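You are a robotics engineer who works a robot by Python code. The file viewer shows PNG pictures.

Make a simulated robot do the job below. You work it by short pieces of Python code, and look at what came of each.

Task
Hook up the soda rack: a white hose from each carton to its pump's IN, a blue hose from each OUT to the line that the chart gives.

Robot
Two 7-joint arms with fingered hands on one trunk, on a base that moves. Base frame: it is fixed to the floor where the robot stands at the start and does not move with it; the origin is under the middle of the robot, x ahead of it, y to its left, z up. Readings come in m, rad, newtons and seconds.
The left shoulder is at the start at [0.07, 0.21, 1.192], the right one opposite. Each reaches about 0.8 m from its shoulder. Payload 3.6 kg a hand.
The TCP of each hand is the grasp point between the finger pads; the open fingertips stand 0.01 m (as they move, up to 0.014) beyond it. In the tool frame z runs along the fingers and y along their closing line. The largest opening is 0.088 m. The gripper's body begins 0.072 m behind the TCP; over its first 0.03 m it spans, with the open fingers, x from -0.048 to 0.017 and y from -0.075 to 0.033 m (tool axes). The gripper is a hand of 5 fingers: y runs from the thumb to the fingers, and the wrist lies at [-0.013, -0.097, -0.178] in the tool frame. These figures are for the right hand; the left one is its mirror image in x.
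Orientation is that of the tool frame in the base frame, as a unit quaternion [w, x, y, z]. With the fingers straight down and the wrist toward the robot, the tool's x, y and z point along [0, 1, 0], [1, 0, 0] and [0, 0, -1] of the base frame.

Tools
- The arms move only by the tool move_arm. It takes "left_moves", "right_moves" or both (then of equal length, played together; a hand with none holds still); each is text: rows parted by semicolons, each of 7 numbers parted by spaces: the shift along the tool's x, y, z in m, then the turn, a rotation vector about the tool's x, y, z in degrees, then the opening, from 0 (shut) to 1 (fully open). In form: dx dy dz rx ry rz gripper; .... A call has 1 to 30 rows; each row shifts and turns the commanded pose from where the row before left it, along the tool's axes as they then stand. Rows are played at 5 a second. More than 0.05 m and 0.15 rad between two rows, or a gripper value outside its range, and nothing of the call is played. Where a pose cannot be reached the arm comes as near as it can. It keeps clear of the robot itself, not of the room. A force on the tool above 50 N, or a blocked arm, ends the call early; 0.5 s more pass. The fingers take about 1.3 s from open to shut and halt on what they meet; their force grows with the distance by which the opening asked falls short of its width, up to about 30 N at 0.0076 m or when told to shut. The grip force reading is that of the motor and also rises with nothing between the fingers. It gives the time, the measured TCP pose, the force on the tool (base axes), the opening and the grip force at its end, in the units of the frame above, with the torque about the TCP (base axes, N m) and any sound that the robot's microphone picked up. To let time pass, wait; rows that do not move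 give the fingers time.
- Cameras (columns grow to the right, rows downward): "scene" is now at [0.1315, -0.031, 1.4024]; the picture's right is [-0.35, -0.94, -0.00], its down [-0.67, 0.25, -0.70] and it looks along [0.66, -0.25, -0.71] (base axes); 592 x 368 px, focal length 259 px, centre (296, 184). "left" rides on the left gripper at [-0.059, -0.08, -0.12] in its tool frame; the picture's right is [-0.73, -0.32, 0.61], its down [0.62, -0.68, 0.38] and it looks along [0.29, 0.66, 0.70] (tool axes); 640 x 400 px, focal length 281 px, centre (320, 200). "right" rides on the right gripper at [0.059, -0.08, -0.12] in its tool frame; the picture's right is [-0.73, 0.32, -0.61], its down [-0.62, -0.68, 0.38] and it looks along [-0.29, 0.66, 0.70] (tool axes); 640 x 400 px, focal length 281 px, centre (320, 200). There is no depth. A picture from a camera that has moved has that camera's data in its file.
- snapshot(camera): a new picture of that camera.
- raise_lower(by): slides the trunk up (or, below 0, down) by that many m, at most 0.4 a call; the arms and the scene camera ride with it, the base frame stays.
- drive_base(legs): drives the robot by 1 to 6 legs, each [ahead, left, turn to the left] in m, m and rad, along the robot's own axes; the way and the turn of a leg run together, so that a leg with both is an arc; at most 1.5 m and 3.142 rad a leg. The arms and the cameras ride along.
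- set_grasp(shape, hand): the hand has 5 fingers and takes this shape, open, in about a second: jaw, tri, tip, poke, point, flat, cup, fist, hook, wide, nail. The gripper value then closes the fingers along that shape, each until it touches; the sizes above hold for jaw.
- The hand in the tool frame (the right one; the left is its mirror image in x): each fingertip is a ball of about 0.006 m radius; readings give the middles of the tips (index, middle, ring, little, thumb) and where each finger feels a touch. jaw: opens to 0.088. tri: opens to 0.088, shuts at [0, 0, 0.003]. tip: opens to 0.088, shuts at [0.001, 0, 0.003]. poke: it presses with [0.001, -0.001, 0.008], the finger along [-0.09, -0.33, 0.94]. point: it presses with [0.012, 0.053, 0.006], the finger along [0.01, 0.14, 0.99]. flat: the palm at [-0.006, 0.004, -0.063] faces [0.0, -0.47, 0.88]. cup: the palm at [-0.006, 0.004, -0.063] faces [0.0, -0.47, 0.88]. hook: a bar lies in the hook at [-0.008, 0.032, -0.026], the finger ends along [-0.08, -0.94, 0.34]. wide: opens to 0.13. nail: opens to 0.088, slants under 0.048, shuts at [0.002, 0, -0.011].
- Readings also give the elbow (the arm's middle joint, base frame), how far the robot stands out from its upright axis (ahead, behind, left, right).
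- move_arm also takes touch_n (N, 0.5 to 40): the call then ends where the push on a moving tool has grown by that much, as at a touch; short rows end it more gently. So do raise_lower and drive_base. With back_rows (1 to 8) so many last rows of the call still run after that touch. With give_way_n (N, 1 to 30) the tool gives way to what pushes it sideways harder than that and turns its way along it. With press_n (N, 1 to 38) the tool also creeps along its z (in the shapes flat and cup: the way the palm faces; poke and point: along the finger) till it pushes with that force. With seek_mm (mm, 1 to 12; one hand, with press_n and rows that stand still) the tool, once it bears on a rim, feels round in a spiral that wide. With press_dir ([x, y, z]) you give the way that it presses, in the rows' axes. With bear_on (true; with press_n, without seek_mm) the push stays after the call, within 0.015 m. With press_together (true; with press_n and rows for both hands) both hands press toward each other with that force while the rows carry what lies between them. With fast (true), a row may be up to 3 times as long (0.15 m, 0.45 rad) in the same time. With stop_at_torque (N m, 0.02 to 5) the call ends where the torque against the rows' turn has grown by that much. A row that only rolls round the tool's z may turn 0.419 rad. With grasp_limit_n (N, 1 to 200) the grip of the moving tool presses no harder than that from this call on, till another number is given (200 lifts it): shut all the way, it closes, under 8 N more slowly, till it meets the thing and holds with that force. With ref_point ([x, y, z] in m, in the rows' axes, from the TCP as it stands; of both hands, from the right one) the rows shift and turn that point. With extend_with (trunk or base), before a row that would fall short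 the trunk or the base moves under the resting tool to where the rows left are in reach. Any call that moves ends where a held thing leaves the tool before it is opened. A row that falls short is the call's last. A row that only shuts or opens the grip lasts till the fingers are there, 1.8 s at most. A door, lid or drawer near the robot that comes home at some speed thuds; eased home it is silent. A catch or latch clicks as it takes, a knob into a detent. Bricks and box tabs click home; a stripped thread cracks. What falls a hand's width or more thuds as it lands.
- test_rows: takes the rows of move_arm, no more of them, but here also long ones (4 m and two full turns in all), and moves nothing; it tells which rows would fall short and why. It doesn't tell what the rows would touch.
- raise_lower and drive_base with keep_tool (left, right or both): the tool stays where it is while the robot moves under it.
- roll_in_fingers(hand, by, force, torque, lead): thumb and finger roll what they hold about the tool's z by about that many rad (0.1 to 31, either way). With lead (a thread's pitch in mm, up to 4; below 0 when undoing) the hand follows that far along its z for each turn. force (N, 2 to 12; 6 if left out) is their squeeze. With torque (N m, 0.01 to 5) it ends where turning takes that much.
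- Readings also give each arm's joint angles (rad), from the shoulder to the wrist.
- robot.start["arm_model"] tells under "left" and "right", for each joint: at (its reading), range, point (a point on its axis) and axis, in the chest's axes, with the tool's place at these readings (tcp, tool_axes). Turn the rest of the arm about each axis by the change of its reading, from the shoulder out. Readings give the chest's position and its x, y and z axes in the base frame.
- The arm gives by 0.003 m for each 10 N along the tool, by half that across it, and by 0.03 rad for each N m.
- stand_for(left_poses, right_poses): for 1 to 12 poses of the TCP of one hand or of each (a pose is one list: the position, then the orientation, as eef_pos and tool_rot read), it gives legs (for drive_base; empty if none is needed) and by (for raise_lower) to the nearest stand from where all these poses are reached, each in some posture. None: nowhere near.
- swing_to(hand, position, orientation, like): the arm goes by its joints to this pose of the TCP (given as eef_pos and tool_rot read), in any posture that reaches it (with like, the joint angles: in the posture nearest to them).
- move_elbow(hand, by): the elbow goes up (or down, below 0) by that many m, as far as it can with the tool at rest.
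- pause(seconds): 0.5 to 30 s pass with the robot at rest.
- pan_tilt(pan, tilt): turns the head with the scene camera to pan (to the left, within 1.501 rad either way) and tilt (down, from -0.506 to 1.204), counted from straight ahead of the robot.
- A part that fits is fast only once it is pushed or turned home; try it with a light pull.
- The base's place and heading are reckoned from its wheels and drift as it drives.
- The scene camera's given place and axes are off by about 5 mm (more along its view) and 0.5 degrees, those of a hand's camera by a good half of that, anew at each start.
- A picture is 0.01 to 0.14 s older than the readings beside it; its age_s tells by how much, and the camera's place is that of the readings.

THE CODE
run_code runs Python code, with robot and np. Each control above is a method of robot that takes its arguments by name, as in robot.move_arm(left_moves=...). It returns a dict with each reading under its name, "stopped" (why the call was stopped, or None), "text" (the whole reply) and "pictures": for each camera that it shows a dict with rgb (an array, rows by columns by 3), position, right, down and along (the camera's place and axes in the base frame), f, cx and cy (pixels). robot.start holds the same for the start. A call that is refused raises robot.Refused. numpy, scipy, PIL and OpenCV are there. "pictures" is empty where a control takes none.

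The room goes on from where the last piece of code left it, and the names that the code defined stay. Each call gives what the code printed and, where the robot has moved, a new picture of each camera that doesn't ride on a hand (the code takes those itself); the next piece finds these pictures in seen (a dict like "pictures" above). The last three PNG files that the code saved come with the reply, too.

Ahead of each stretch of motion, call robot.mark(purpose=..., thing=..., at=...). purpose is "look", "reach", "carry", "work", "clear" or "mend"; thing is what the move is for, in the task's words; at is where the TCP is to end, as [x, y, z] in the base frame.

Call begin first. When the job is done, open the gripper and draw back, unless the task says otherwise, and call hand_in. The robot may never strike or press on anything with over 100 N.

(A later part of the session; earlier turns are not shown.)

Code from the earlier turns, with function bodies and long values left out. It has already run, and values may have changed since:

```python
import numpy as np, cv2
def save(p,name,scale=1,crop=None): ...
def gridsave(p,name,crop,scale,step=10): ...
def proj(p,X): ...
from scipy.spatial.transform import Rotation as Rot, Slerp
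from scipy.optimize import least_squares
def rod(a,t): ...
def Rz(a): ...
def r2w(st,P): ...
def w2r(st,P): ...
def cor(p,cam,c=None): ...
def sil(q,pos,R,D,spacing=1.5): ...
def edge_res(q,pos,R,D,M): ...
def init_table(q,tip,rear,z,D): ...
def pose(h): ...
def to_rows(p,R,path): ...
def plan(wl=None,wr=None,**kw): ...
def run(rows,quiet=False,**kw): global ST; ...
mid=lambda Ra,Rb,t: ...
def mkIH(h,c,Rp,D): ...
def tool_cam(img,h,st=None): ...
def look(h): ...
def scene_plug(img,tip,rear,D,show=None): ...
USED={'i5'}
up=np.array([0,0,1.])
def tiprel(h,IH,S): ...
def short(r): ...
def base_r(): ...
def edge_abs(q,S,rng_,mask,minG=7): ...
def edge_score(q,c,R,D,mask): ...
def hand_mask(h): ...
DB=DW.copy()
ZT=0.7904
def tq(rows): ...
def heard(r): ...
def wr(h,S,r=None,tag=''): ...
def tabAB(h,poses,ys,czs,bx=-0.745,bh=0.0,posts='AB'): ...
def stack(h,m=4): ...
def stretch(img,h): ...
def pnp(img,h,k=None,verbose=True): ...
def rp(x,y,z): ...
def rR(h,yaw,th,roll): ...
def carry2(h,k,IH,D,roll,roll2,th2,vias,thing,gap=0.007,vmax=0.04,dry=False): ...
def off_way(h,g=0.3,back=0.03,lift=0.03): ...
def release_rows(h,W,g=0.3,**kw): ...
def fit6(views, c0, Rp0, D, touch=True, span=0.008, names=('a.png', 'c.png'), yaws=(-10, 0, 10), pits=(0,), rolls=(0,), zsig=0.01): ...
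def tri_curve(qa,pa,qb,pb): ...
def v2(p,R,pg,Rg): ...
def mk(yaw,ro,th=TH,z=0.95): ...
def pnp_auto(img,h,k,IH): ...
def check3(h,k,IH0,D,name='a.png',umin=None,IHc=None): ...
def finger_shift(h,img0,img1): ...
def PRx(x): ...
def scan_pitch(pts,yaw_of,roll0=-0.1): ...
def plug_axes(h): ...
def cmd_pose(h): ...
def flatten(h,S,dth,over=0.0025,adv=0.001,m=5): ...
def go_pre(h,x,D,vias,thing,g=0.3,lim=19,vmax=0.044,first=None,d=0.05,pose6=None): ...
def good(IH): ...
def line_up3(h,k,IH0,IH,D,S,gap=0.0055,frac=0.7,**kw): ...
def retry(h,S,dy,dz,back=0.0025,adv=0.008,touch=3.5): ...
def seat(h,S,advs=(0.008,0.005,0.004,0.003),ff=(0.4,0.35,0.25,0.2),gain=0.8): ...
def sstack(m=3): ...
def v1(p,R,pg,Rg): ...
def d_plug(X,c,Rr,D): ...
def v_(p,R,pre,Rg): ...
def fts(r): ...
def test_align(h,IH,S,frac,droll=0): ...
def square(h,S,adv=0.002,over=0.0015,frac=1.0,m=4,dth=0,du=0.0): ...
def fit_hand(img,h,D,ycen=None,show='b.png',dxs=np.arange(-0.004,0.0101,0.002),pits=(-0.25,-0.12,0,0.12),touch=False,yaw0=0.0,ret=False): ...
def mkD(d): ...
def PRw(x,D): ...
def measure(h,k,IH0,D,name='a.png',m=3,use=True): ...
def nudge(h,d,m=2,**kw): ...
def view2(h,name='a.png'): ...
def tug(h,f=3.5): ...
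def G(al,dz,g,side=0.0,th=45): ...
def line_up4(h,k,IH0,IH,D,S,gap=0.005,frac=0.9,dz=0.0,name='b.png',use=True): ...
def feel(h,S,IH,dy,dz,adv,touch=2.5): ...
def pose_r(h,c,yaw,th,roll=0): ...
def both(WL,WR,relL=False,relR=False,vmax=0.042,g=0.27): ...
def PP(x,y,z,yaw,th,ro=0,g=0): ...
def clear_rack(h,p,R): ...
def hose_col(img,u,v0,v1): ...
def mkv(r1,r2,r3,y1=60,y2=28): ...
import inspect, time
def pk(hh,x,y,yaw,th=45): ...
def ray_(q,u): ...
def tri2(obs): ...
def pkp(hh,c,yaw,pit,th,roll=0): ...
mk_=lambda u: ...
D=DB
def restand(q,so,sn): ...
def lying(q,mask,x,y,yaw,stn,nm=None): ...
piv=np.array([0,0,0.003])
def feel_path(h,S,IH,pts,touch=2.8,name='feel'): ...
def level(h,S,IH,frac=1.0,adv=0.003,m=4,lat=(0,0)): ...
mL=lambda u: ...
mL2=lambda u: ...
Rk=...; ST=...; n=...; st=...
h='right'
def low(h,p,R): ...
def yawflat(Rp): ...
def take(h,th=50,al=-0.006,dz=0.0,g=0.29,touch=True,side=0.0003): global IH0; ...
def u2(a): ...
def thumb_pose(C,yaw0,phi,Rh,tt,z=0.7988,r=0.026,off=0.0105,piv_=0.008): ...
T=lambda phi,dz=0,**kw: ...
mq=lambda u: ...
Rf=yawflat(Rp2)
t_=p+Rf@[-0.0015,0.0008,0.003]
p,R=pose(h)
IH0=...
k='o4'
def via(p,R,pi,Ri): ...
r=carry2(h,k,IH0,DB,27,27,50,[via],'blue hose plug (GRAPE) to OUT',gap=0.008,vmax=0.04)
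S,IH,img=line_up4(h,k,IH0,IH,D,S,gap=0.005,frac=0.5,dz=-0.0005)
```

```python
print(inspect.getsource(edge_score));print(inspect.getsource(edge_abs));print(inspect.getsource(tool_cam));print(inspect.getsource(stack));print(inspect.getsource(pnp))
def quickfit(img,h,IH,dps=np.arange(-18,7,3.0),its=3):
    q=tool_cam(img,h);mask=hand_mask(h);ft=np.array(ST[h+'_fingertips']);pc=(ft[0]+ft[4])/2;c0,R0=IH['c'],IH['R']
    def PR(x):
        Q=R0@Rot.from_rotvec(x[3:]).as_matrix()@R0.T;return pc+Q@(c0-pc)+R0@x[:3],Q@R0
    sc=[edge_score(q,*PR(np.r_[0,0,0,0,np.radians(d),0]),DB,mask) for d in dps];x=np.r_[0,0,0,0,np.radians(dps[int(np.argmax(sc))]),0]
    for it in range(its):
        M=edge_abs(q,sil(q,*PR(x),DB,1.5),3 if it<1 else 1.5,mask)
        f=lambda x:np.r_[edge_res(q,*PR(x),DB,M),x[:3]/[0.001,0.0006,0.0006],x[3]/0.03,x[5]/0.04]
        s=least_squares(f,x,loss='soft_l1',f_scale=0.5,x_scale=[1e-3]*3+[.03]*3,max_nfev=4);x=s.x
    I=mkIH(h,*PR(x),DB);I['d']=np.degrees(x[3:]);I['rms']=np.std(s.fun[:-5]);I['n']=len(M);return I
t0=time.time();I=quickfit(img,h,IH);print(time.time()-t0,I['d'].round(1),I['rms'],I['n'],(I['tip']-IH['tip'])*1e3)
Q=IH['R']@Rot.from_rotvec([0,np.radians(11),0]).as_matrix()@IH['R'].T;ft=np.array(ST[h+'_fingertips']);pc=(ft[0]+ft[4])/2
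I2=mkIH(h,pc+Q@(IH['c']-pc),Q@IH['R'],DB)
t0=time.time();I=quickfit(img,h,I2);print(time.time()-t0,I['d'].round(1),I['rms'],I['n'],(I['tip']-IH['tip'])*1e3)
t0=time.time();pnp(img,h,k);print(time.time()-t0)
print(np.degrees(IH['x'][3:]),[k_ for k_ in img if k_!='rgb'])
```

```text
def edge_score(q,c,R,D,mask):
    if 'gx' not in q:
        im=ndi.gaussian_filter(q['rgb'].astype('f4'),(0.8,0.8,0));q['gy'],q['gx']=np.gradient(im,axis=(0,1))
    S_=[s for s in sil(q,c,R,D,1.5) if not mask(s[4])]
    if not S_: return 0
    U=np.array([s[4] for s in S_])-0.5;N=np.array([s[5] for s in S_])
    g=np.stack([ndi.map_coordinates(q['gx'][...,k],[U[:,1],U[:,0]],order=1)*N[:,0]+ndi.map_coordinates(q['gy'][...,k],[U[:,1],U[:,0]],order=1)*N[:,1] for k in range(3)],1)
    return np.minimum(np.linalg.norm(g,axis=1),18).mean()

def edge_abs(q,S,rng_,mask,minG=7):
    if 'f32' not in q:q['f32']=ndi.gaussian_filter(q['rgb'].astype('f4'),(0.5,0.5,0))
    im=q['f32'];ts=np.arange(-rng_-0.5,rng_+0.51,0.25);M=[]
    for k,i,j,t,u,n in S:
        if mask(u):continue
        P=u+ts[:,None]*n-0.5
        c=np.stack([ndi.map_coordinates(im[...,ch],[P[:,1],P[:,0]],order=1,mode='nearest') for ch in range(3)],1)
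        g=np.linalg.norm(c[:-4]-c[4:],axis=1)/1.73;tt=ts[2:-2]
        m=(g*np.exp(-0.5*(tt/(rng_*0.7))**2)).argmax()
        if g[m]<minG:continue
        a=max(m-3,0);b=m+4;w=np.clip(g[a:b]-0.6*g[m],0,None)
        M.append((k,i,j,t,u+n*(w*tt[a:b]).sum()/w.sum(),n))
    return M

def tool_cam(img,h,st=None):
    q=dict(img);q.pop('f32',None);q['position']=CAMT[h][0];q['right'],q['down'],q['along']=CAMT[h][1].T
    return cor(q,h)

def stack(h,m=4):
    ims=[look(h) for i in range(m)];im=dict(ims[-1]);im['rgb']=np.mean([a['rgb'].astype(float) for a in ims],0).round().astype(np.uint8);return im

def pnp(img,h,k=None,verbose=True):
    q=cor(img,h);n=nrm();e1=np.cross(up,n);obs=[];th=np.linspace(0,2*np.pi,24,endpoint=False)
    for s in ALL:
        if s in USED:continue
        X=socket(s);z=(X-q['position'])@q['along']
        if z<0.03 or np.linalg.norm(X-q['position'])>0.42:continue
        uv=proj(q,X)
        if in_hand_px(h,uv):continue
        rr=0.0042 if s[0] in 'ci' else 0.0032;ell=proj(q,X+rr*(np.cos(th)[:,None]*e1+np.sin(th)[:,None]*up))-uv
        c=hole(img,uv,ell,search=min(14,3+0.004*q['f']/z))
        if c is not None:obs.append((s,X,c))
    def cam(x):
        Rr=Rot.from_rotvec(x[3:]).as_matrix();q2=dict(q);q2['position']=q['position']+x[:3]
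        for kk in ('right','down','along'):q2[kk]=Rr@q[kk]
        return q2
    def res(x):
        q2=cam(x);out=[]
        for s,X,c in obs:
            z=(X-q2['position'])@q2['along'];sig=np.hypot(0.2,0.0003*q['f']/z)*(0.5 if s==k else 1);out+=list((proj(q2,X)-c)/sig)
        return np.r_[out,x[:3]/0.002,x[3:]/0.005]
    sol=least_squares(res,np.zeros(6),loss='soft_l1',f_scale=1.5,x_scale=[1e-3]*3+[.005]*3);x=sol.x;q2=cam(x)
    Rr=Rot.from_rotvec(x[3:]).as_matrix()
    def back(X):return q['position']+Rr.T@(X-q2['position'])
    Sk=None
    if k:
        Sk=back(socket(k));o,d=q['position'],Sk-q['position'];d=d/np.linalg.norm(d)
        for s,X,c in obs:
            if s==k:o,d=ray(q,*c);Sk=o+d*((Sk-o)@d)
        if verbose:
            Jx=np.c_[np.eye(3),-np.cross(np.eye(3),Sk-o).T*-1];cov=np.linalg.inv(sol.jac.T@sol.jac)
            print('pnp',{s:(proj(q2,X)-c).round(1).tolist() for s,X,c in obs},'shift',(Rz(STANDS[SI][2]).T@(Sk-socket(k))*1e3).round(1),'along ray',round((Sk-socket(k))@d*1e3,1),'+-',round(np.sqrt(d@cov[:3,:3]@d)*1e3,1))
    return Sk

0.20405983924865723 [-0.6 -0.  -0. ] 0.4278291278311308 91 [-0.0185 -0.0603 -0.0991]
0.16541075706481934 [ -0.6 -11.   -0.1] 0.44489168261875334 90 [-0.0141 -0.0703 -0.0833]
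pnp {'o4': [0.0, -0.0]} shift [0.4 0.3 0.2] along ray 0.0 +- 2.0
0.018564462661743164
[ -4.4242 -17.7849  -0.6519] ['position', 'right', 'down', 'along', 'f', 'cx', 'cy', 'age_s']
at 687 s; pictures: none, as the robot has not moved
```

```python
def qm(h,k,IH):
    img=look(h);p,R=pose(h);I=quickfit(img,h,IH);S_=pnp(img,h,k,verbose=False);n_,y_,u_=plug_axes(h);d=p+R@I['tip']-S_;a=R@I['a']
    print('t',ST['time_s'],'dpitch',I['d'].round(1),'rms',round(I['rms'],2),I['n'],'tip n,y,u',(np.array([d@n_,d@y_,d@u_])*1e3).round(1),'axis y,u',np.degrees(np.arcsin([a@y_,a@u_])).round(1),'tilt',round(np.degrees(np.arcsin(R[:,2]@n_)),1))
    return S_,I,img
S,IH,img=qm(h,k,IH);t1=ST['time_s']
n_,y_,u_=plug_axes(h);p,R=pose(h);off=np.degrees(np.arcsin((R@IH['a'])@u_));tilt=np.degrees(np.arcsin(R[:,2]@n))
dth=min(off,tilt-33);R2=rod(np.cross(u_,n),np.radians(dth))@R
t0_=p+R@IH['tip'];t1_=S-n*0.004-u_*0.003;m=3
path=[(t0_+(t1_-t0_)*(i+1)/m-mid(R,R2,(i+1)/m)@IH['tip'],mid(R,R2,(i+1)/m),0) for i in range(m)]
go=IH['rms']<0.8 and IH['n']>50 and off<36
if go:
    robot.mark(purpose='work',thing='blue hose plug into GRAPE OUT',at=(path[-1][0]+n*0.018).tolist())
    r=run({h:to_rows(p,R,path)},quiet=True);print(r['stopped'],r[h+'_contact_force'],r[h+'_joint angles'])
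    S,IH,img=qm(h,k,IH);rate=np.clip(-IH['d'][1]/max(ST['time_s']-t1,1),0,4)
    n_,y_,u_=plug_axes(h);p,R=pose(h);d=p+R@IH['tip']-S;creep=np.radians(rate*1.8)*0.034
    lat=-y_*(d@y_)-u_*(d@u_+creep+0.0007);print('rate',round(rate,1),'lat',(np.array([lat@y_,lat@u_])*1e3).round(1))
    if IH['rms']<0.8 and np.linalg.norm(lat)<0.007:
        ds=np.arange(0.0005,-(d@n)+0.0052,0.002)
        r=run({h:to_rows(p,R,[(p+lat+n*x_,R,0) for x_ in ds])},quiet=True,touch_n=2.5);r['stopped']=(r['stopped'] or 'ran through')[:18];wr(h,S,r,'feel');print(tiprel(h,IH,S).round(1))
img=look(h);gridsave(stretch(img,h),'a.png',(225,200,345,285),8,5)
```

```text
t 686.7 dpitch [ -0.4 -13.8  -0.6] rms 0.34 96 tip n,y,u [-9.7 -0.8 17.8] axis y,u [-0.4 32.9] tilt 46.3
None [0.5, -0.6, 1.5] [1.072, 0.318, -0.932, 0.942, 0.501, -1.325, 2.374]
t 693.1 dpitch [ 0.5 -7.2  7.6] rms 0.35 93 tip n,y,u [-4.6 -4.   0.2] axis y,u [-8.5 25.8] tilt 32.9
rate 1.1 lat [ 4.  -2.1]
feel ran through pinch rel [-28.9  -0.6 -16.7] F [-1.3  1.2 -0.7] Ftool [-1.7 -0.7  0.3] M [ 0.07 -0.08 -0.03] gf 19.0 [[2.0, 10.6, 2.7], [-3.2, -12.3, 2.2]] []
[ 2.1  0.5 -1.2]
at 696 s; pictures: scene, a.png
```

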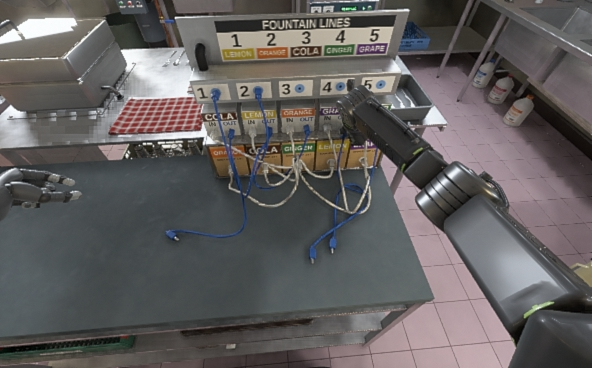

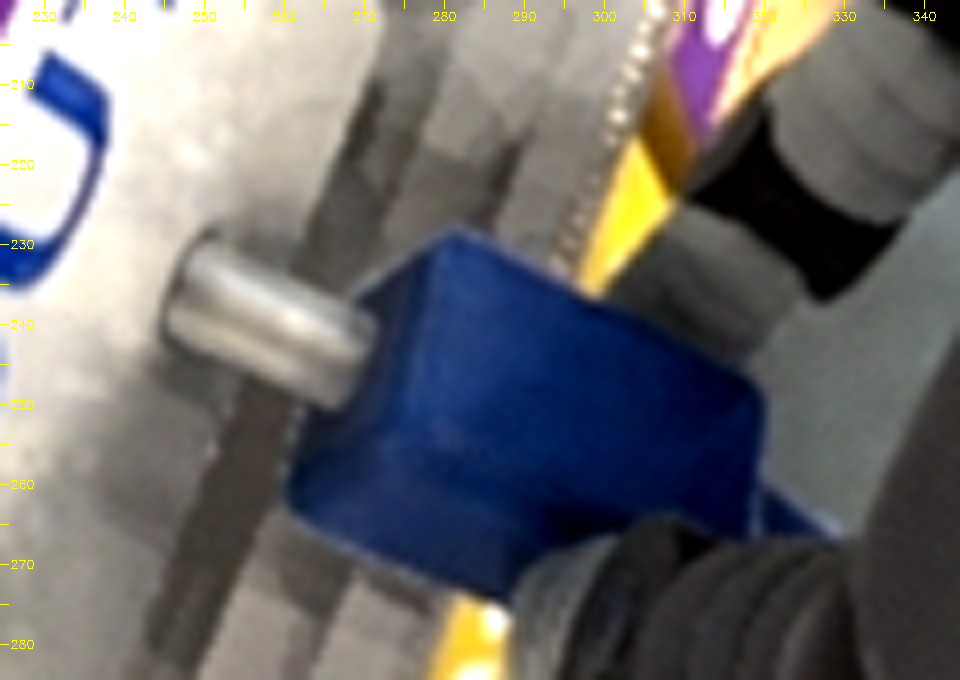

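```python
S,IH,img=qm(h,k,IH)
n_,y_,u_=plug_axes(h);p,R=cmd_pose(h);t0_=p+R@IH['tip'];a=R@IH['a']
R2=rod(np.cross(u_,n),np.radians(11))@R;R2=rod(np.cross(y_,n),0.5*np.arcsin(a@y_))@R2
t1_=t0_+n*0.002-u_*0.0004;m=4
path=[(t0_+(t1_-t0_)*(i+1)/m-mid(R,R2,(i+1)/m)@IH['tip'],mid(R,R2,(i+1)/m),0) for i in range(m)]
rows={h:to_rows(p,R,path)};txt=tq(rows);print(txt,(R2@IH['a'])@y_,(R2@IH['a'])@u_)
if 'every row' in txt:
    r=run(rows,quiet=True);wr(h,S,r,'swing');print(r[h+'_joint angles'])
    S,IH,img=qm(h,k,IH)
gridsave(stretch(img,h),'a.png',(225,200,345,285),8,5)
```

```text
t 695.7 dpitch [ -1.3 -14.6   4.9] rms 0.39 90 tip n,y,u [-1.  -1.5  5.1] axis y,u [-14.3  39.2] tilt 32.8
every row is in reach -0.14068435011241756 0.4802654815202689
swing None pinch rel [-29.4  -1.1 -11.3] F [-6.6  1.8 -1.3] Ftool [-6.9 -0.2 -0.7] M [ 0.03 -0.01 -0.02] gf 19.1 [[0.9, 9.6, 3.0], [-3.2, -12.3, 2.2]] []
[1.325, 0.047, -0.955, 0.243, 0.654, -1.269, 2.089]
t 697.8 dpitch [ 2.2  9.6 -3.4] rms 0.36 85 tip n,y,u [ 4.3  0.1 -0.5] axis y,u [-4.2 20.5] tilt 22.5
at 698 s; pictures: scene, a.png
```

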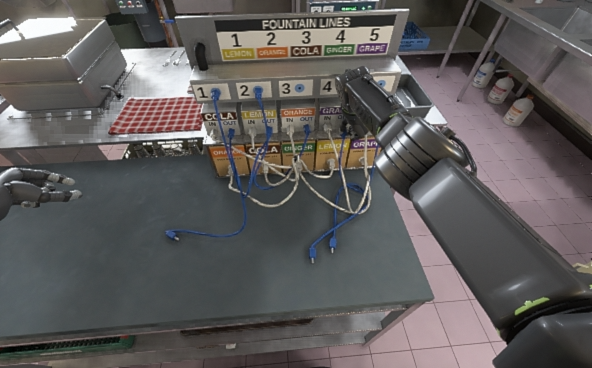

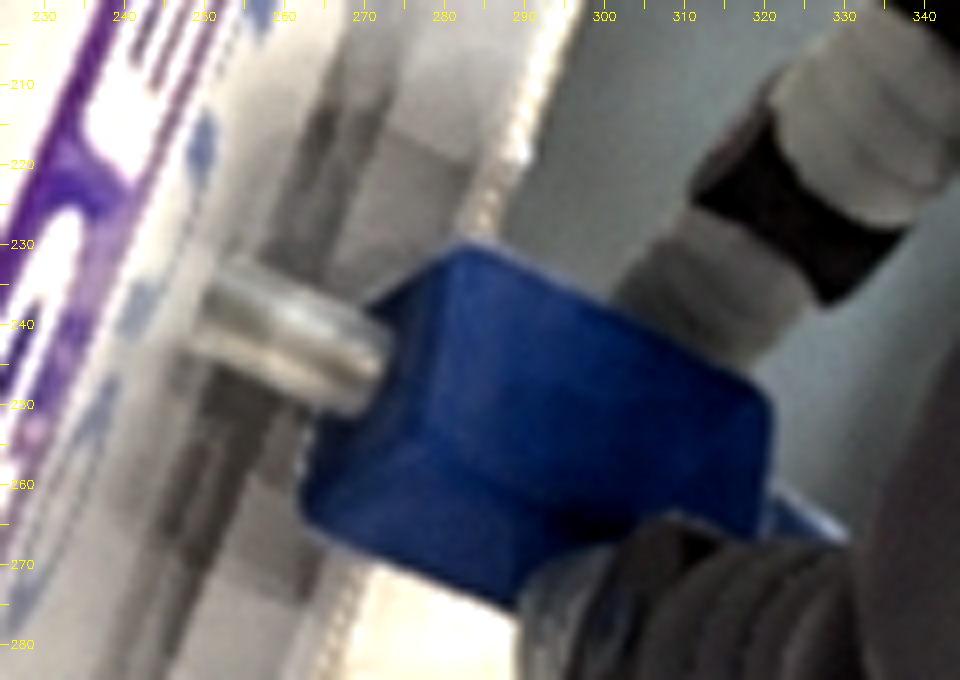

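```python
r=flatten(h,S,12,over=0.001,adv=0.0,m=10)
img=look(h);gridsave(stretch(img,h),'a.png',(225,200,345,285),8,5)
```

```text
pinch lateral move [-0.  -0.2  9.6]
flatten None pinch rel [-30.8  -0.6   0.4] F [-1.4  2.1 -2.6] Ftool [-3.  -0.5  1.9] M [-0.   -0.08 -0.01] gf 18.8 [[0.9, 9.6, 3.0], [0.8, -13.4, 2.1]] []
  tilt 34.3 0.0084
at 700 s; pictures: scene, a.png
```

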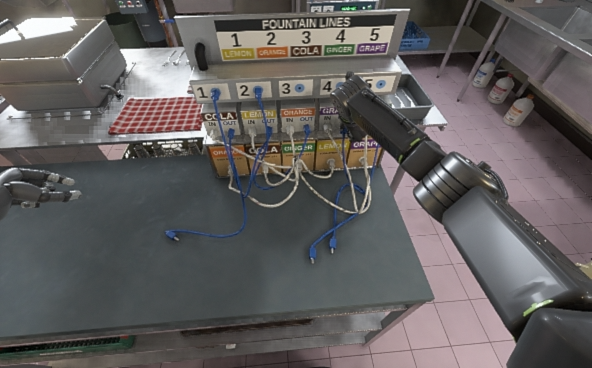

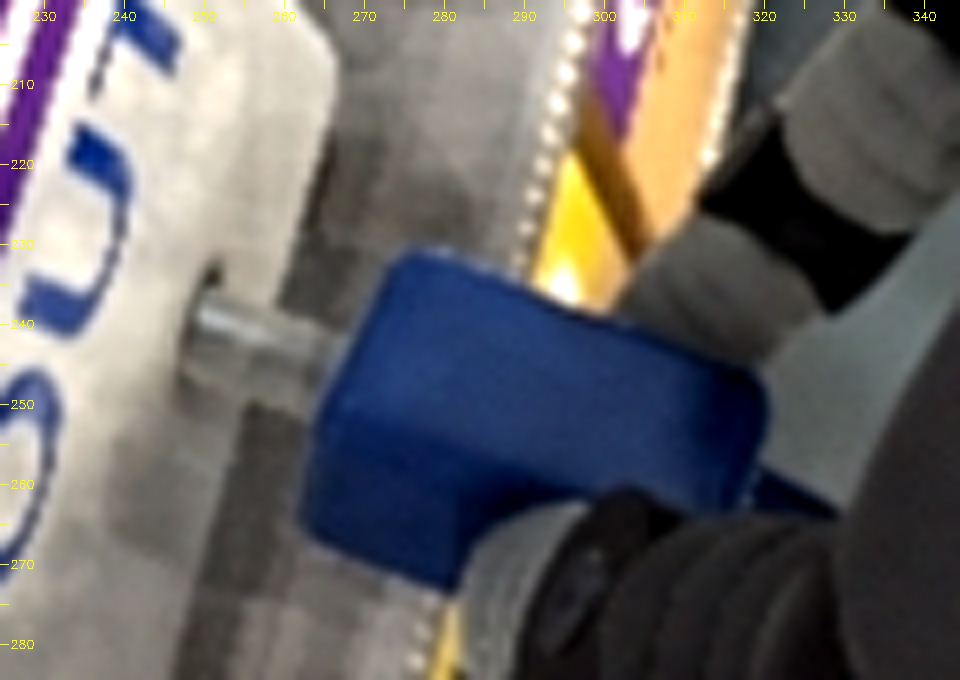

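```python
r=flatten(h,S,14,over=0.0,adv=0.003,m=6)
if -np.array(r[h+'_contact_force'])@n<9:
    ok=seat(h,S,advs=(0.006,0.006,0.005,0.004,0.003),ff=(0.25,0.3,0.3,0.25,0.2),gain=0.9);print('seated',ok)
    if ok: tug(h,4)
img=view2(h)
S0=sstack(4);gridsave(S0,'b.png',(270,150,400,280),8,10)
```

```text
pinch lateral move [ 3.  -0.9 -1.2]
flatten None pinch rel [-28.6  -0.7  -2.3] F [-5.6  1.7 -1. ] Ftool [-5.  -0.4 -3.1] M [0.04 0.05 0.  ] gf 19.5 [[-0.6, 9.9, 4.1], [-2.0, -13.1, 2.1]] []
  tilt 47.9 0.0079
seat None pinch rel [-24.   -1.8  -0.5] F [-6.8  0.   1.1] Ftool [-3.8  0.2 -5.7] M [0.03 0.03 0.01] gf 19.0 [[1.4, 8.8, 2.5], [1.0, -10.6, 0.8]] []
seat None pinch rel [-21.2  -0.6   0.2] F [-14.6  -2.3   0.1] Ftool [ -8.6   3.8 -11.4] M [ 0.02  0.04 -0.  ] gf 19.2 [[1.4, 8.8, 2.5], [-2.1, -10.7, 1.4]] []
seat None pinch rel [-15.4  -0.9   2.2] F [-12.3  -4.4  -1.1] Ftool [-7.   5.8 -9.4] M [0.03 0.03 0.07] gf 18.4 [[1.1, 11.1, 3.3], [-2.2, -9.2, 1.2]] ['heard: snap']
seated True
tug: moved mm -2.3 F [ 3.9 -3.7 -0.1] []
at 706 s; pictures: scene, a.png, b.png
```

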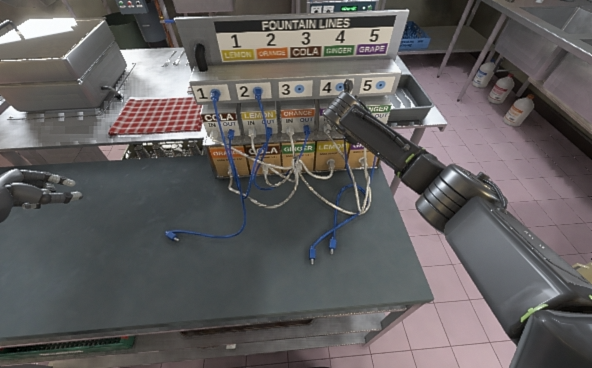

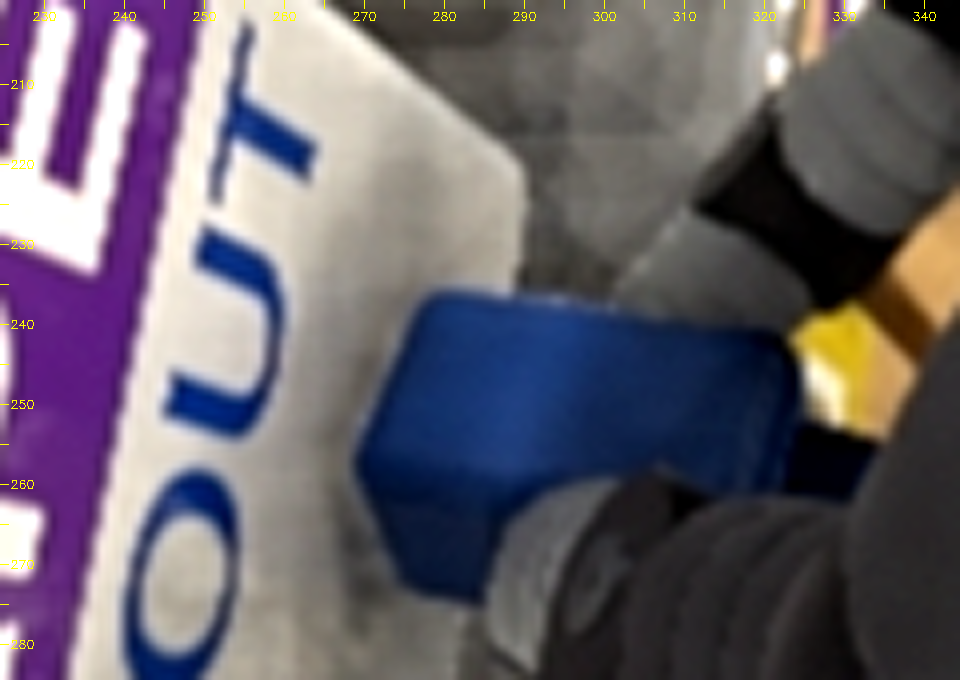

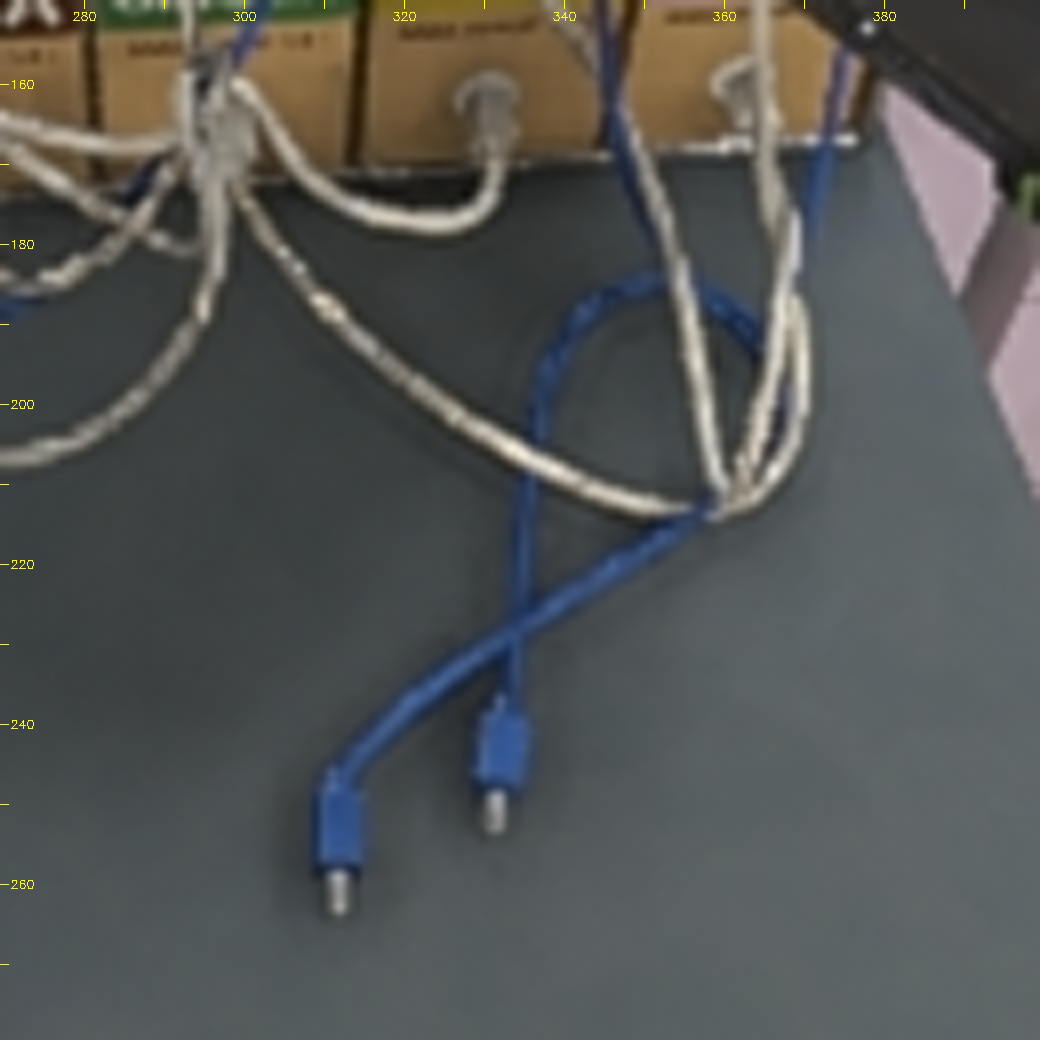

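```python
USED.add('o4')
x=scene_plug(S0,(312,264),(312,248),DB);C=w2r(st,x[[0,1,3]]);yw0=np.degrees(x[2]-st[2])%360;print(C,yw0)
tabAB('right',[pk('right',C[0]+0.005,C[1]+0.02,y_,48) for y_ in(105,115,125,135)],[0.06],[1.27],bx=-0.748,posts='A')
Rh=rR(h,112,28,0);tt=np.array([0,-0.0329,0.002])
ph=thumb_pose(C,yw0,yw0+15,Rh,tt)+up*0.04;print(w2r(st,ph))
p,R=pose(h)
W=off_way(h,0.29,0.04,0.025)+[(rp(-0.17,-0.11,1.01),mid(R,Rh,0.3),0.4),(rp(-0.27,-0.04,0.92),mid(R,Rh,0.85),0.6),(ph,Rh,0.6)]
rows=release_rows(h,W,g=0.29,vmax=0.044);txt=tq(rows);print(len(rows[h]),txt)
if 'every row' in txt:
    robot.mark(purpose='reach',thing='blue hose plug (GRAPE), free end',at=(ph-up*0.04).tolist())
    r=run(rows,quiet=True);short(r);print(r['stopped'],heard(r),r[h+'_joint angles'])
    img=stack(h,3);save(img,'b.png',scale=2);qh=cor(img,h);print(proj(qh,r2w(st,C)))
    c1,Rp1=fit6([(qh,lambda u:u[0]>263 and u[1]>296,1)],r2w(st,C),Rz(st[2]+np.radians(yw0)),DB,names=('a.png',None))
```

```text
scene plug [ 0.5857 -0.4535  2.8522] -> [ 0.5897 -0.456   2.8282  0.7987] 162.0 0.34 19 rack frame [-0.307 -0.013  0.799]
[-0.3065 -0.0132  0.7988] 171.78546733130528
A cz 1.27  0.06: 102  76  54  24
[-0.2923 -0.0164  0.8406]
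22 every row is in reach
None [] [1.131, 0.782, -1.943, 1.733, 0.396, -0.262, 1.545]
[285.954  302.0261]
-16.83 [-0.3115 -0.0109  0.7994] yaw,pitch,roll [173.5  -0.9  -4.7] 0.31 119
-9.35 [-0.3105 -0.0136  0.8019] yaw,pitch,roll [-178.2   -6.8   25.2] 0.71 67
-7.8 [-0.3116 -0.0174  0.8025] yaw,pitch,roll [174.6 -12.5 -18.7] 0.12 32
at 712 s; pictures: scene, b.png, a.png
```

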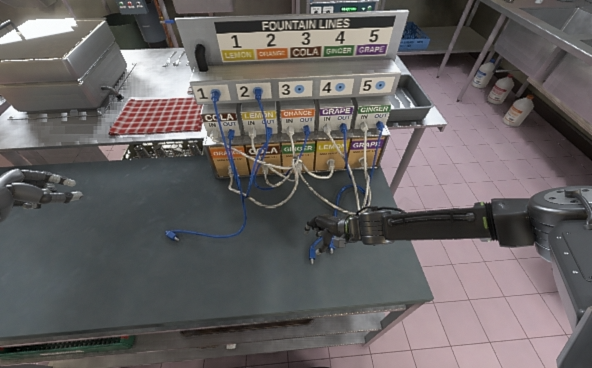

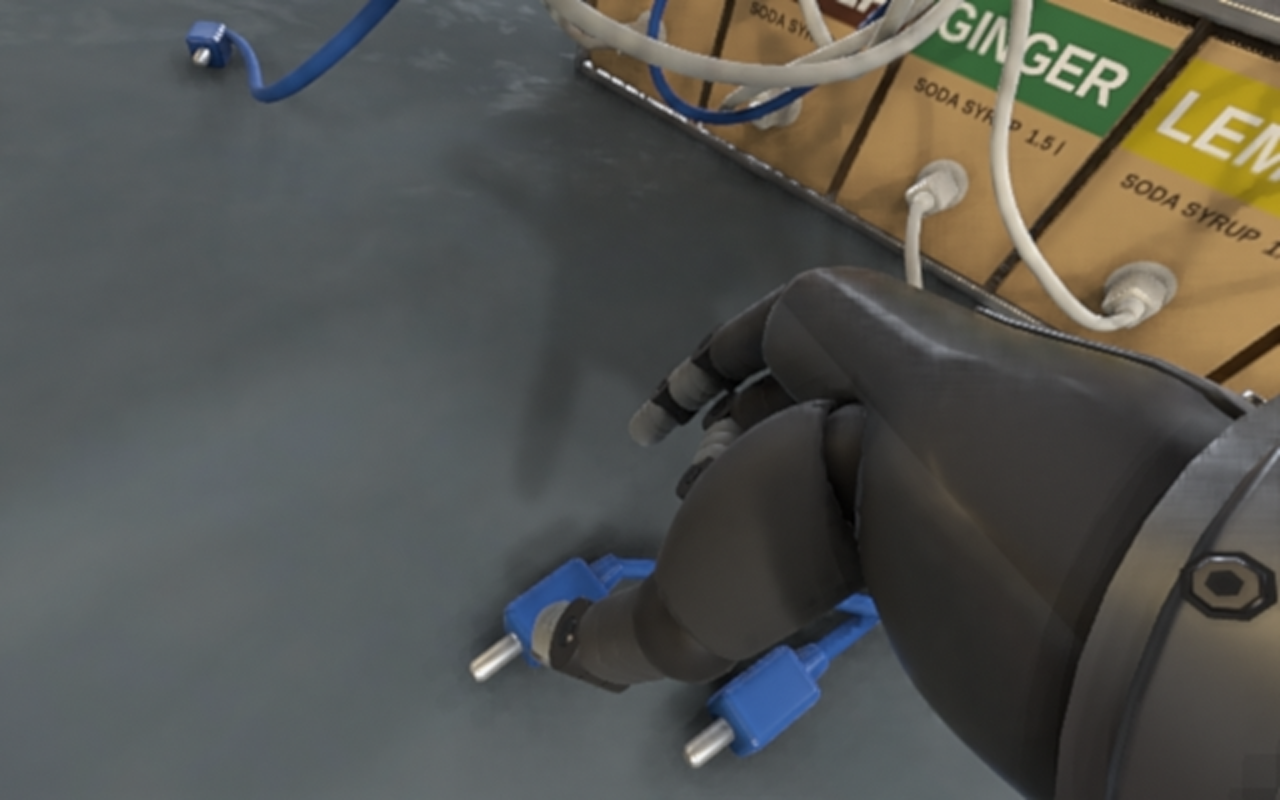

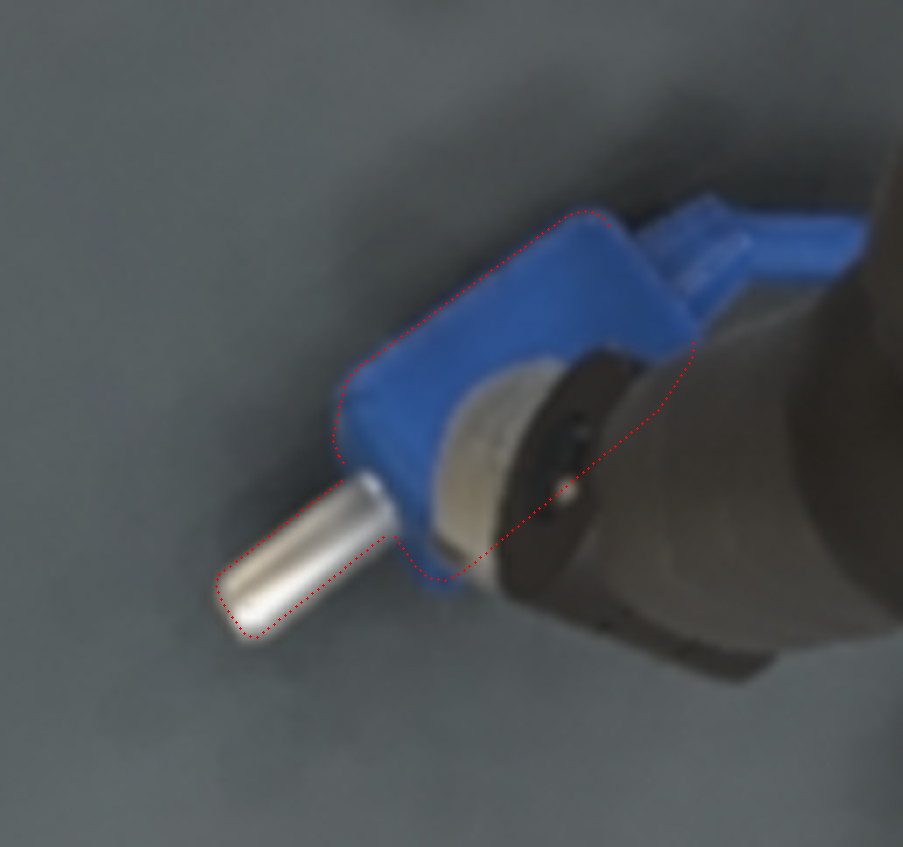

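```python
def swing(h,C,yw0,phi1,Rh,m=7,z=0.8003):
    tt=np.array(ST[h+'_fingertips'][4]);p,R=pose(h)
    T=lambda phi,dz=0:(thumb_pose(C,yw0,phi,Rh,tt,z=z,r=0.027)+up*dz,Rh,0.6)
    path=[T(yw0+15,0.025),T(yw0+15,0.01),T(yw0+14,0.002),T(yw0+12,0)]+[T(ph_) for ph_ in np.linspace(yw0,phi1,m)]
    rows={h:to_rows(p,R,path)};txt=tq(rows);print(txt)
    if 'every row' not in txt:return None
    robot.mark(purpose='work',thing='blue hose plug: swing it round on the table',at=path[-1][0].tolist())
    r=run(rows,quiet=True);short(r);print(r['stopped'],r[h+'_contact_force'],r.get(h+'_touch'))
    img=stack(h,3);gridsave(img,'b.png',(225,235,355,325),8,5);return img
C=w2r(st,c1);yw0=173.5
img=swing(h,C,yw0,102,Rh);qh=cor(img,h)
```

```text
every row is in reach
None [-0.9, 0.2, 0.4] [None, None, None, None, [-0.0052, -0.0349, 0.007]]
at 715 s; pictures: scene, b.png
```

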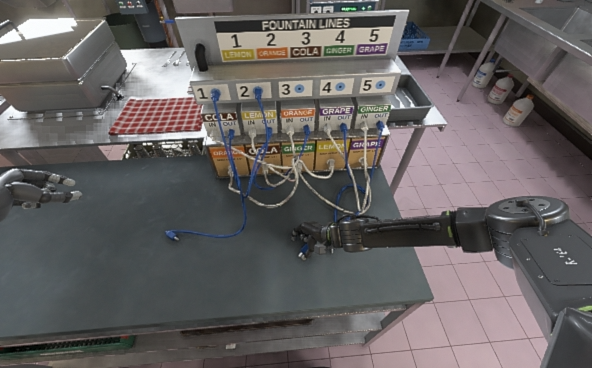

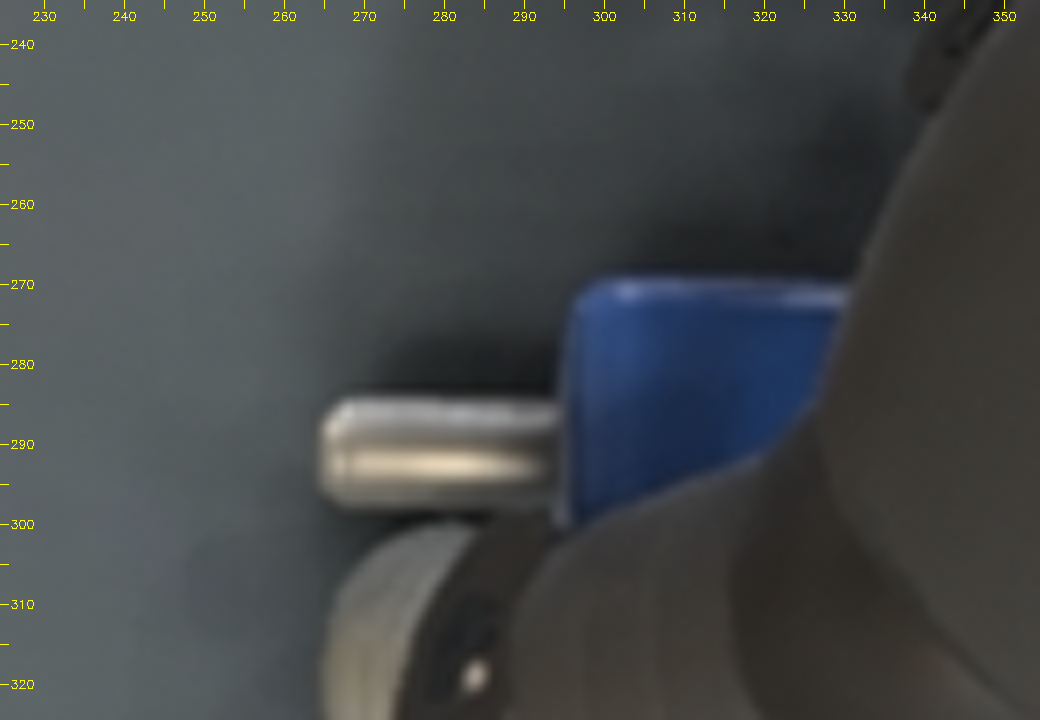

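```python
x0=init_table(qh,(265,291.5),(352,291.5),ZT+0.008,DB);print(x0)
mq=lambda u:(u[1]>297 and u[0]>285) or u[0]>326 or (u[1]>287 and u[0]>300)
c1,Rp1=fit6([(qh,mq,1)],np.array([x0[0],x0[1],0.7987]),Rz(x0[2]),DB,names=('a.png',None),yaws=(-6,0,6),span=0.0064)
Rf=yawflat(Rp1);c1[2]=0.799
p,R=pose(h);print('thumb height',((p+R@np.array(ST[h+'_fingertips'][4]))[2]-ZT)*1e3)
for th_ in (40,44,47,50):
    g_=G(-0.006,0.001,0.29,0,th_);tabAB('right',[(w2r(st,g_[0]),Rk.T@g_[1])],[base_r()[1]],[1.27],bx=base_r()[0],posts='A');print(tq(plan(wr=[g_],vmax=0.016)))
```

```text
[ 0.6015 -0.4396  2.1927]
-17.64 [-0.2977  0.0046  0.7999] yaw,pitch,roll [135.    3.   -5.4] 0.26 101
-17.63 [-0.2977  0.0046  0.7999] yaw,pitch,roll [135.    3.   -5.3] 0.26 101
-15.44 [-0.2988  0.0034  0.8019] yaw,pitch,roll [140.8  -6.5  27.7] 0.47 95
thumb height 7.947472053336901
A cz 1.27  0.06:  49
every row is in reach
A cz 1.27  0.06:  41
every row is in reach
A cz 1.27  0.06:  27
every row is in reach
A cz 1.27  0.06:  . 
every row is in reach
at 715 s; pictures: scene, a.png
```

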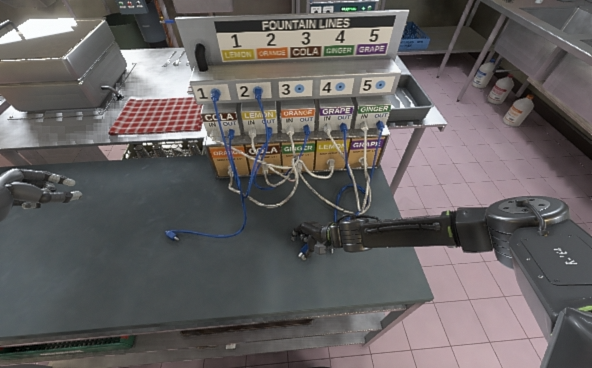

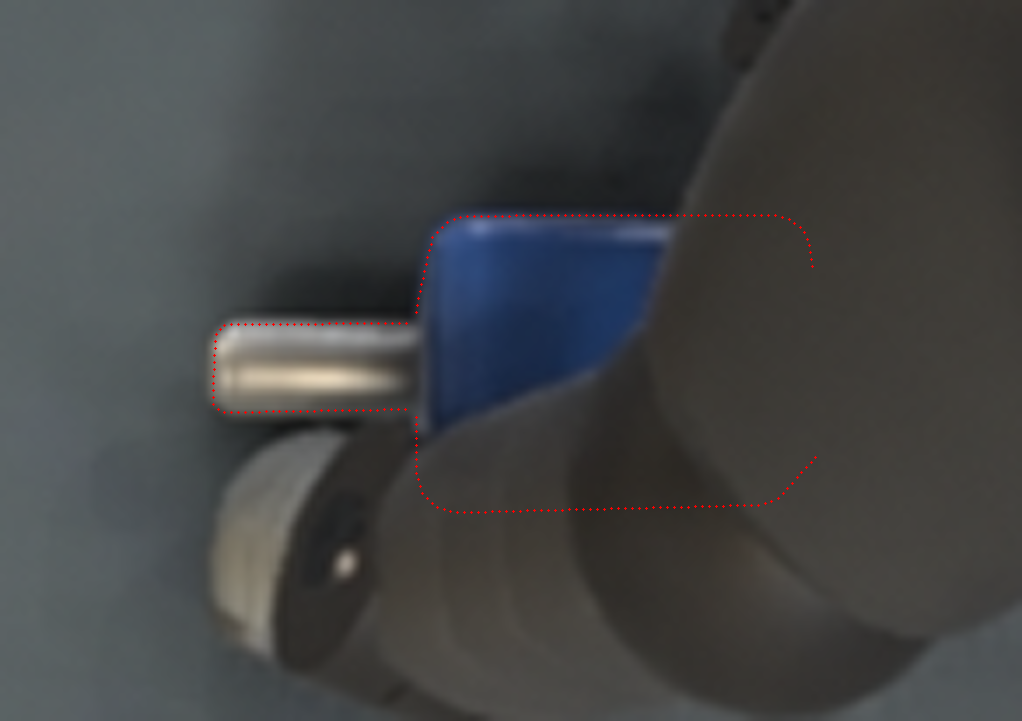

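```python
def slide_back(h,th=45,dz=0.002,al=-0.006,m=7):
    g_=G(al,dz,0.3,0.0003,th);p,R=pose(h);tt=np.array(ST[h+'_fingertips'][4]);path=[]
    robot.mark(purpose='reach',thing='blue hose plug',at=g_[0].tolist())
    th0=p+R@tt;tt1=np.array([0,-0.0195,0.002]);th1=g_[0]+g_[1]@tt1
    for i in range(m):
        t=(i+1)/m;Rt=mid(R,g_[1],t);tl=min(1,t*3);ta=np.clip((t-0.15)/0.85,0,1);d=th1-th0;dl=Rf[:,1]*(d@Rf[:,1])
        path.append((th0+dl*tl+(d-dl)*ta-Rt@(tt+(tt1-tt)*t)+up*0.003*np.sin(np.pi*t),Rt,0.6+(0.3-0.6)*t))
    r=run({h:to_rows(p,R,path)},quiet=True);short(r);print((Rf.T@(pose(h)[0]-g_[0])*1e3).round(1),r[h+'_contact_force'],r.get(h+'_touch'),r[h+'_joint angles'])
    img=stack(h,3);qh=cor(img,h)
    mq=lambda u:(u[1]>266 and u[0]>272) or u[0]>326 or (u[0]>300 and u[1]<238)
    c2,Rp2=fit6([(qh,mq,1)],c1,Rf,DB,names=('a.png',None),yaws=(-6,0,6),span=0.0048)
    p,R=pose(h);print('pinch in plug frame',(yawflat(Rp2).T@(p+R@piv-c2)*1e3).round(1),'height',round(((p+R@piv)[2]-ZT)*1e3,1),'yaw diff',round(np.degrees(np.arcsin(R[:,1]@yawflat(Rp2)[:,0])),1));return c2,Rp2
c2,Rp2=slide_back(h,45)
```

```text
[-0.9 -0.4 -0.1] [-0.3, 0.3, -0.1] None [1.196, 0.449, -2.283, 1.08, 0.269, 0.661, 1.831]
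-16.24 [-0.2946  0.0044  0.8   ] yaw,pitch,roll [132.2   3.3   5.7] 0.35 96
-16.2 [-0.2946  0.0043  0.8   ] yaw,pitch,roll [132.1   3.4   6.2] 0.35 96
-16.19 [-0.2947  0.0043  0.8   ] yaw,pitch,roll [132.1   3.4   6.2] 0.35 96
pinch in plug frame [-5.3  1.   1. ] height 10.5 yaw diff 2.7
at 717 s; pictures: scene, a.png
```

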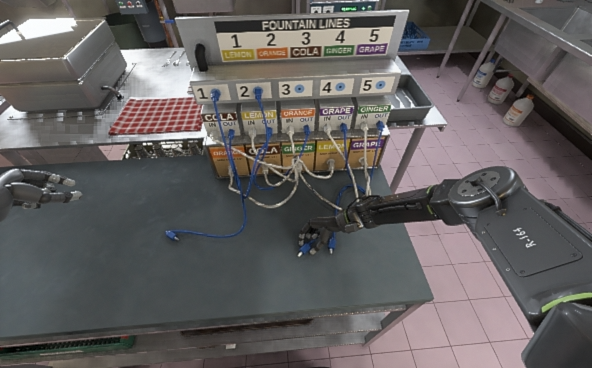

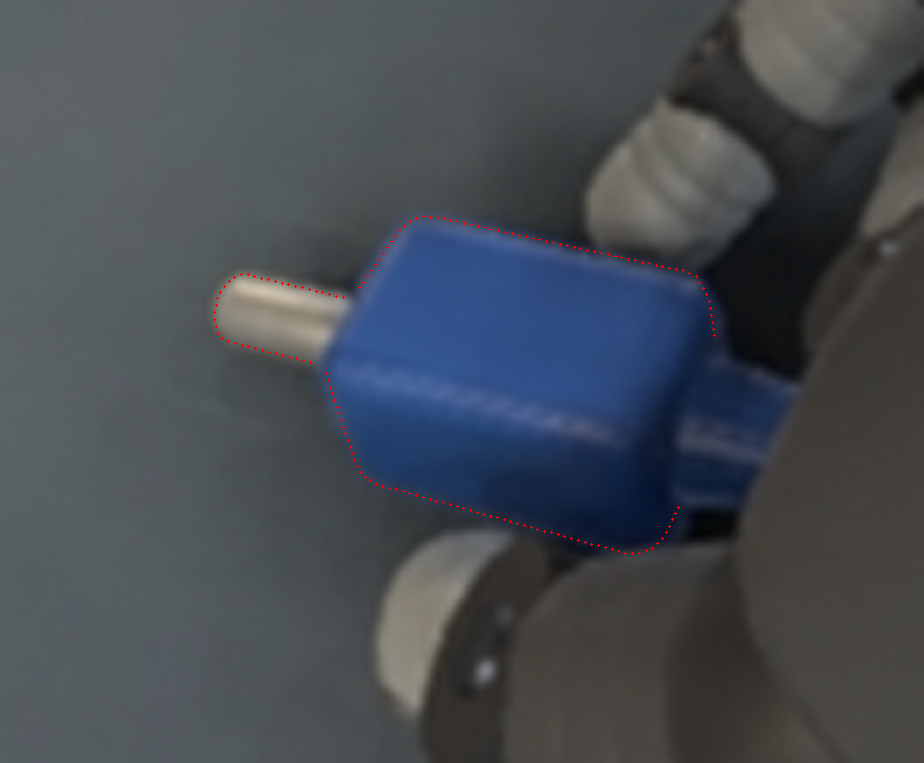

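```python
r=run({h:['0 0 0 0 0 0 0']},quiet=True,grasp_limit_n=19);short(r);print(fts(r))
IH0=fit_hand(stack(h,2),h,DB,touch=True,pits=(-0.1,0.02,0.12),dxs=np.arange(-0.002,0.0061,0.002))
k='l5'
def via(p,R,pi,Ri):
    return [(p+Rk@[0.0,-0.01,0.035],R,0),PP(-0.29,-0.08,0.92,85,45,12),PP(-0.22,-0.19,1.02,35,45,42),(pi-n*0.06-up*0.008,Ri,0)]
for roll in (78,68):print(carry2(h,k,IH0,DB,roll,roll,50,[via],'x',gap=0.008,vmax=0.042,dry=True))
```

```text
('w 0.0123 gf 19.3 d 23.7', [[0.0012, 0.0123, 0.0031], [-0.0009, -0.0113, 0.0018]], [[0.0007, 0.0096, 0.0027], [-0.0005, -0.0082, 0.0019]], [-0.5, 0.1, -0.3])
-16.09 [ 3.1  0.4 -2.8] [0.3 4.4 2.3] 0.17 103 low -0.8
-15.98 [ 2.9  0.5 -2.6] [0.4 4.3 2.4] 0.15 103 low -0.6
-15.97 [ 3.   0.5 -2.6] [0.4 4.3 2.4] 0.16 103 low -0.6
-14.01 [ 1.4  0.6 -1.8] [0.5 6.6 1.3] 0.38 85 low -0.3
pinch in plug frame [-6.5 -0.1  1.7]
27 rows 25 +5: every row is in reach
True
26 rows 25 +5: every row is in reach
True
at 719 s; pictures: scene, b.png
```

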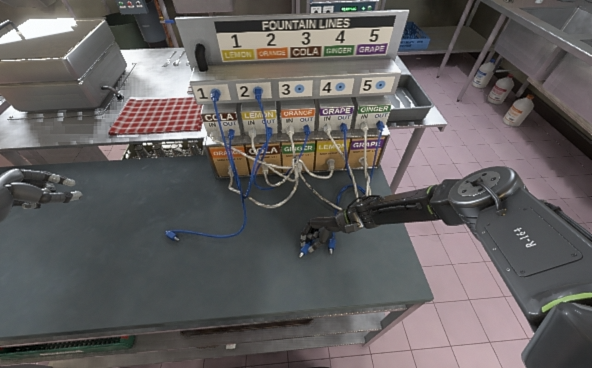

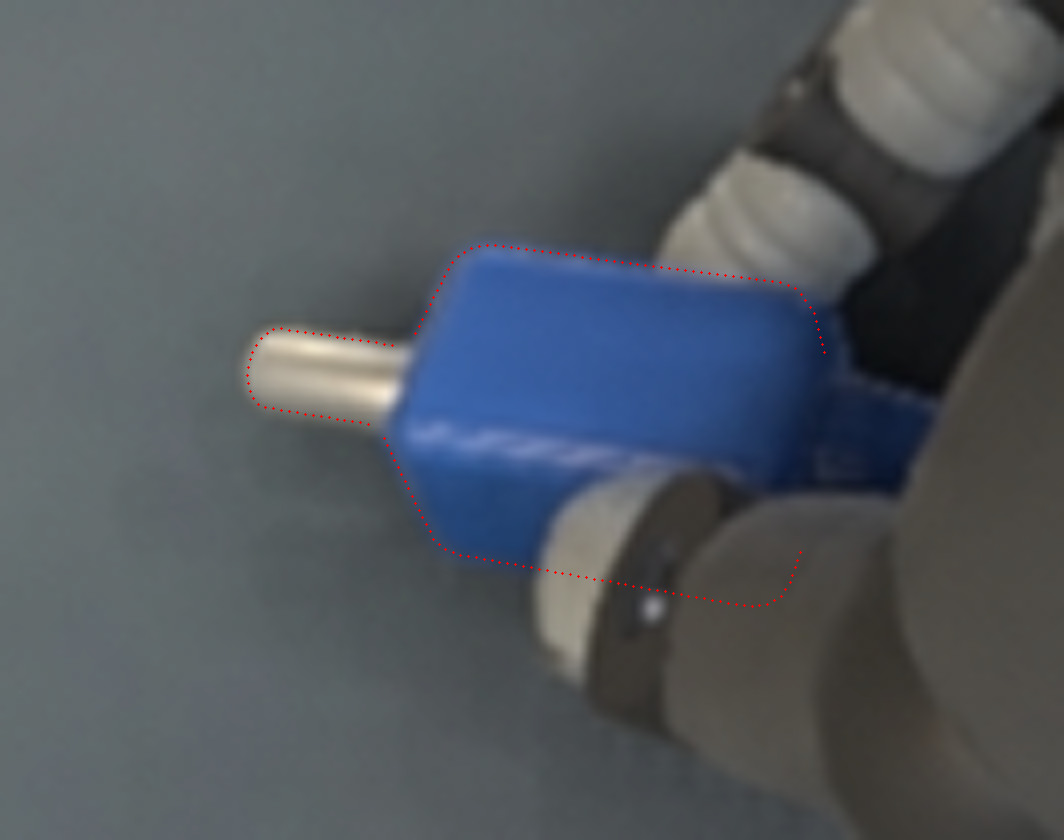

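```python
r=carry2(h,k,IH0,DB,78,78,50,[via],'blue hose plug (GRAPE) to line 5',gap=0.008,vmax=0.042)
if r is not None:
    S,IH,img=measure(h,k,IH0,D,m=1);save(img,'b.png',scale=2)
```

```text
27 rows 25 +5: every row is in reach
carried None F [-1.3, 0.0, -0.7] w 0.0119 gf 18.6 q [1.527, 0.82, -1.695, 1.054, 1.997, -0.71, 2.407] [[0.0012, 0.0123, 0.0031], [-0.0001, -0.0124, 0.002]] []
pnp {'l4': [-0.1, 0.0], 'l5': [0.0, -0.0]} shift [0.  0.6 0.9] along ray -0.1 +- 1.3
thumb [-0.1 -0.1] 0.85 index [ 0.4 -0.2] 0.72 -> yaw 0.9 | fit slip [-0.4  1.   0.4] roll,pitch,yaw [ -6.5 -17.    1.2] 135 0.45
tip rel [-11.5  -7.5   5.1] axis off [-15.3   6.5] tilt 49.0
at 726 s; pictures: scene, a.png, b.png
```

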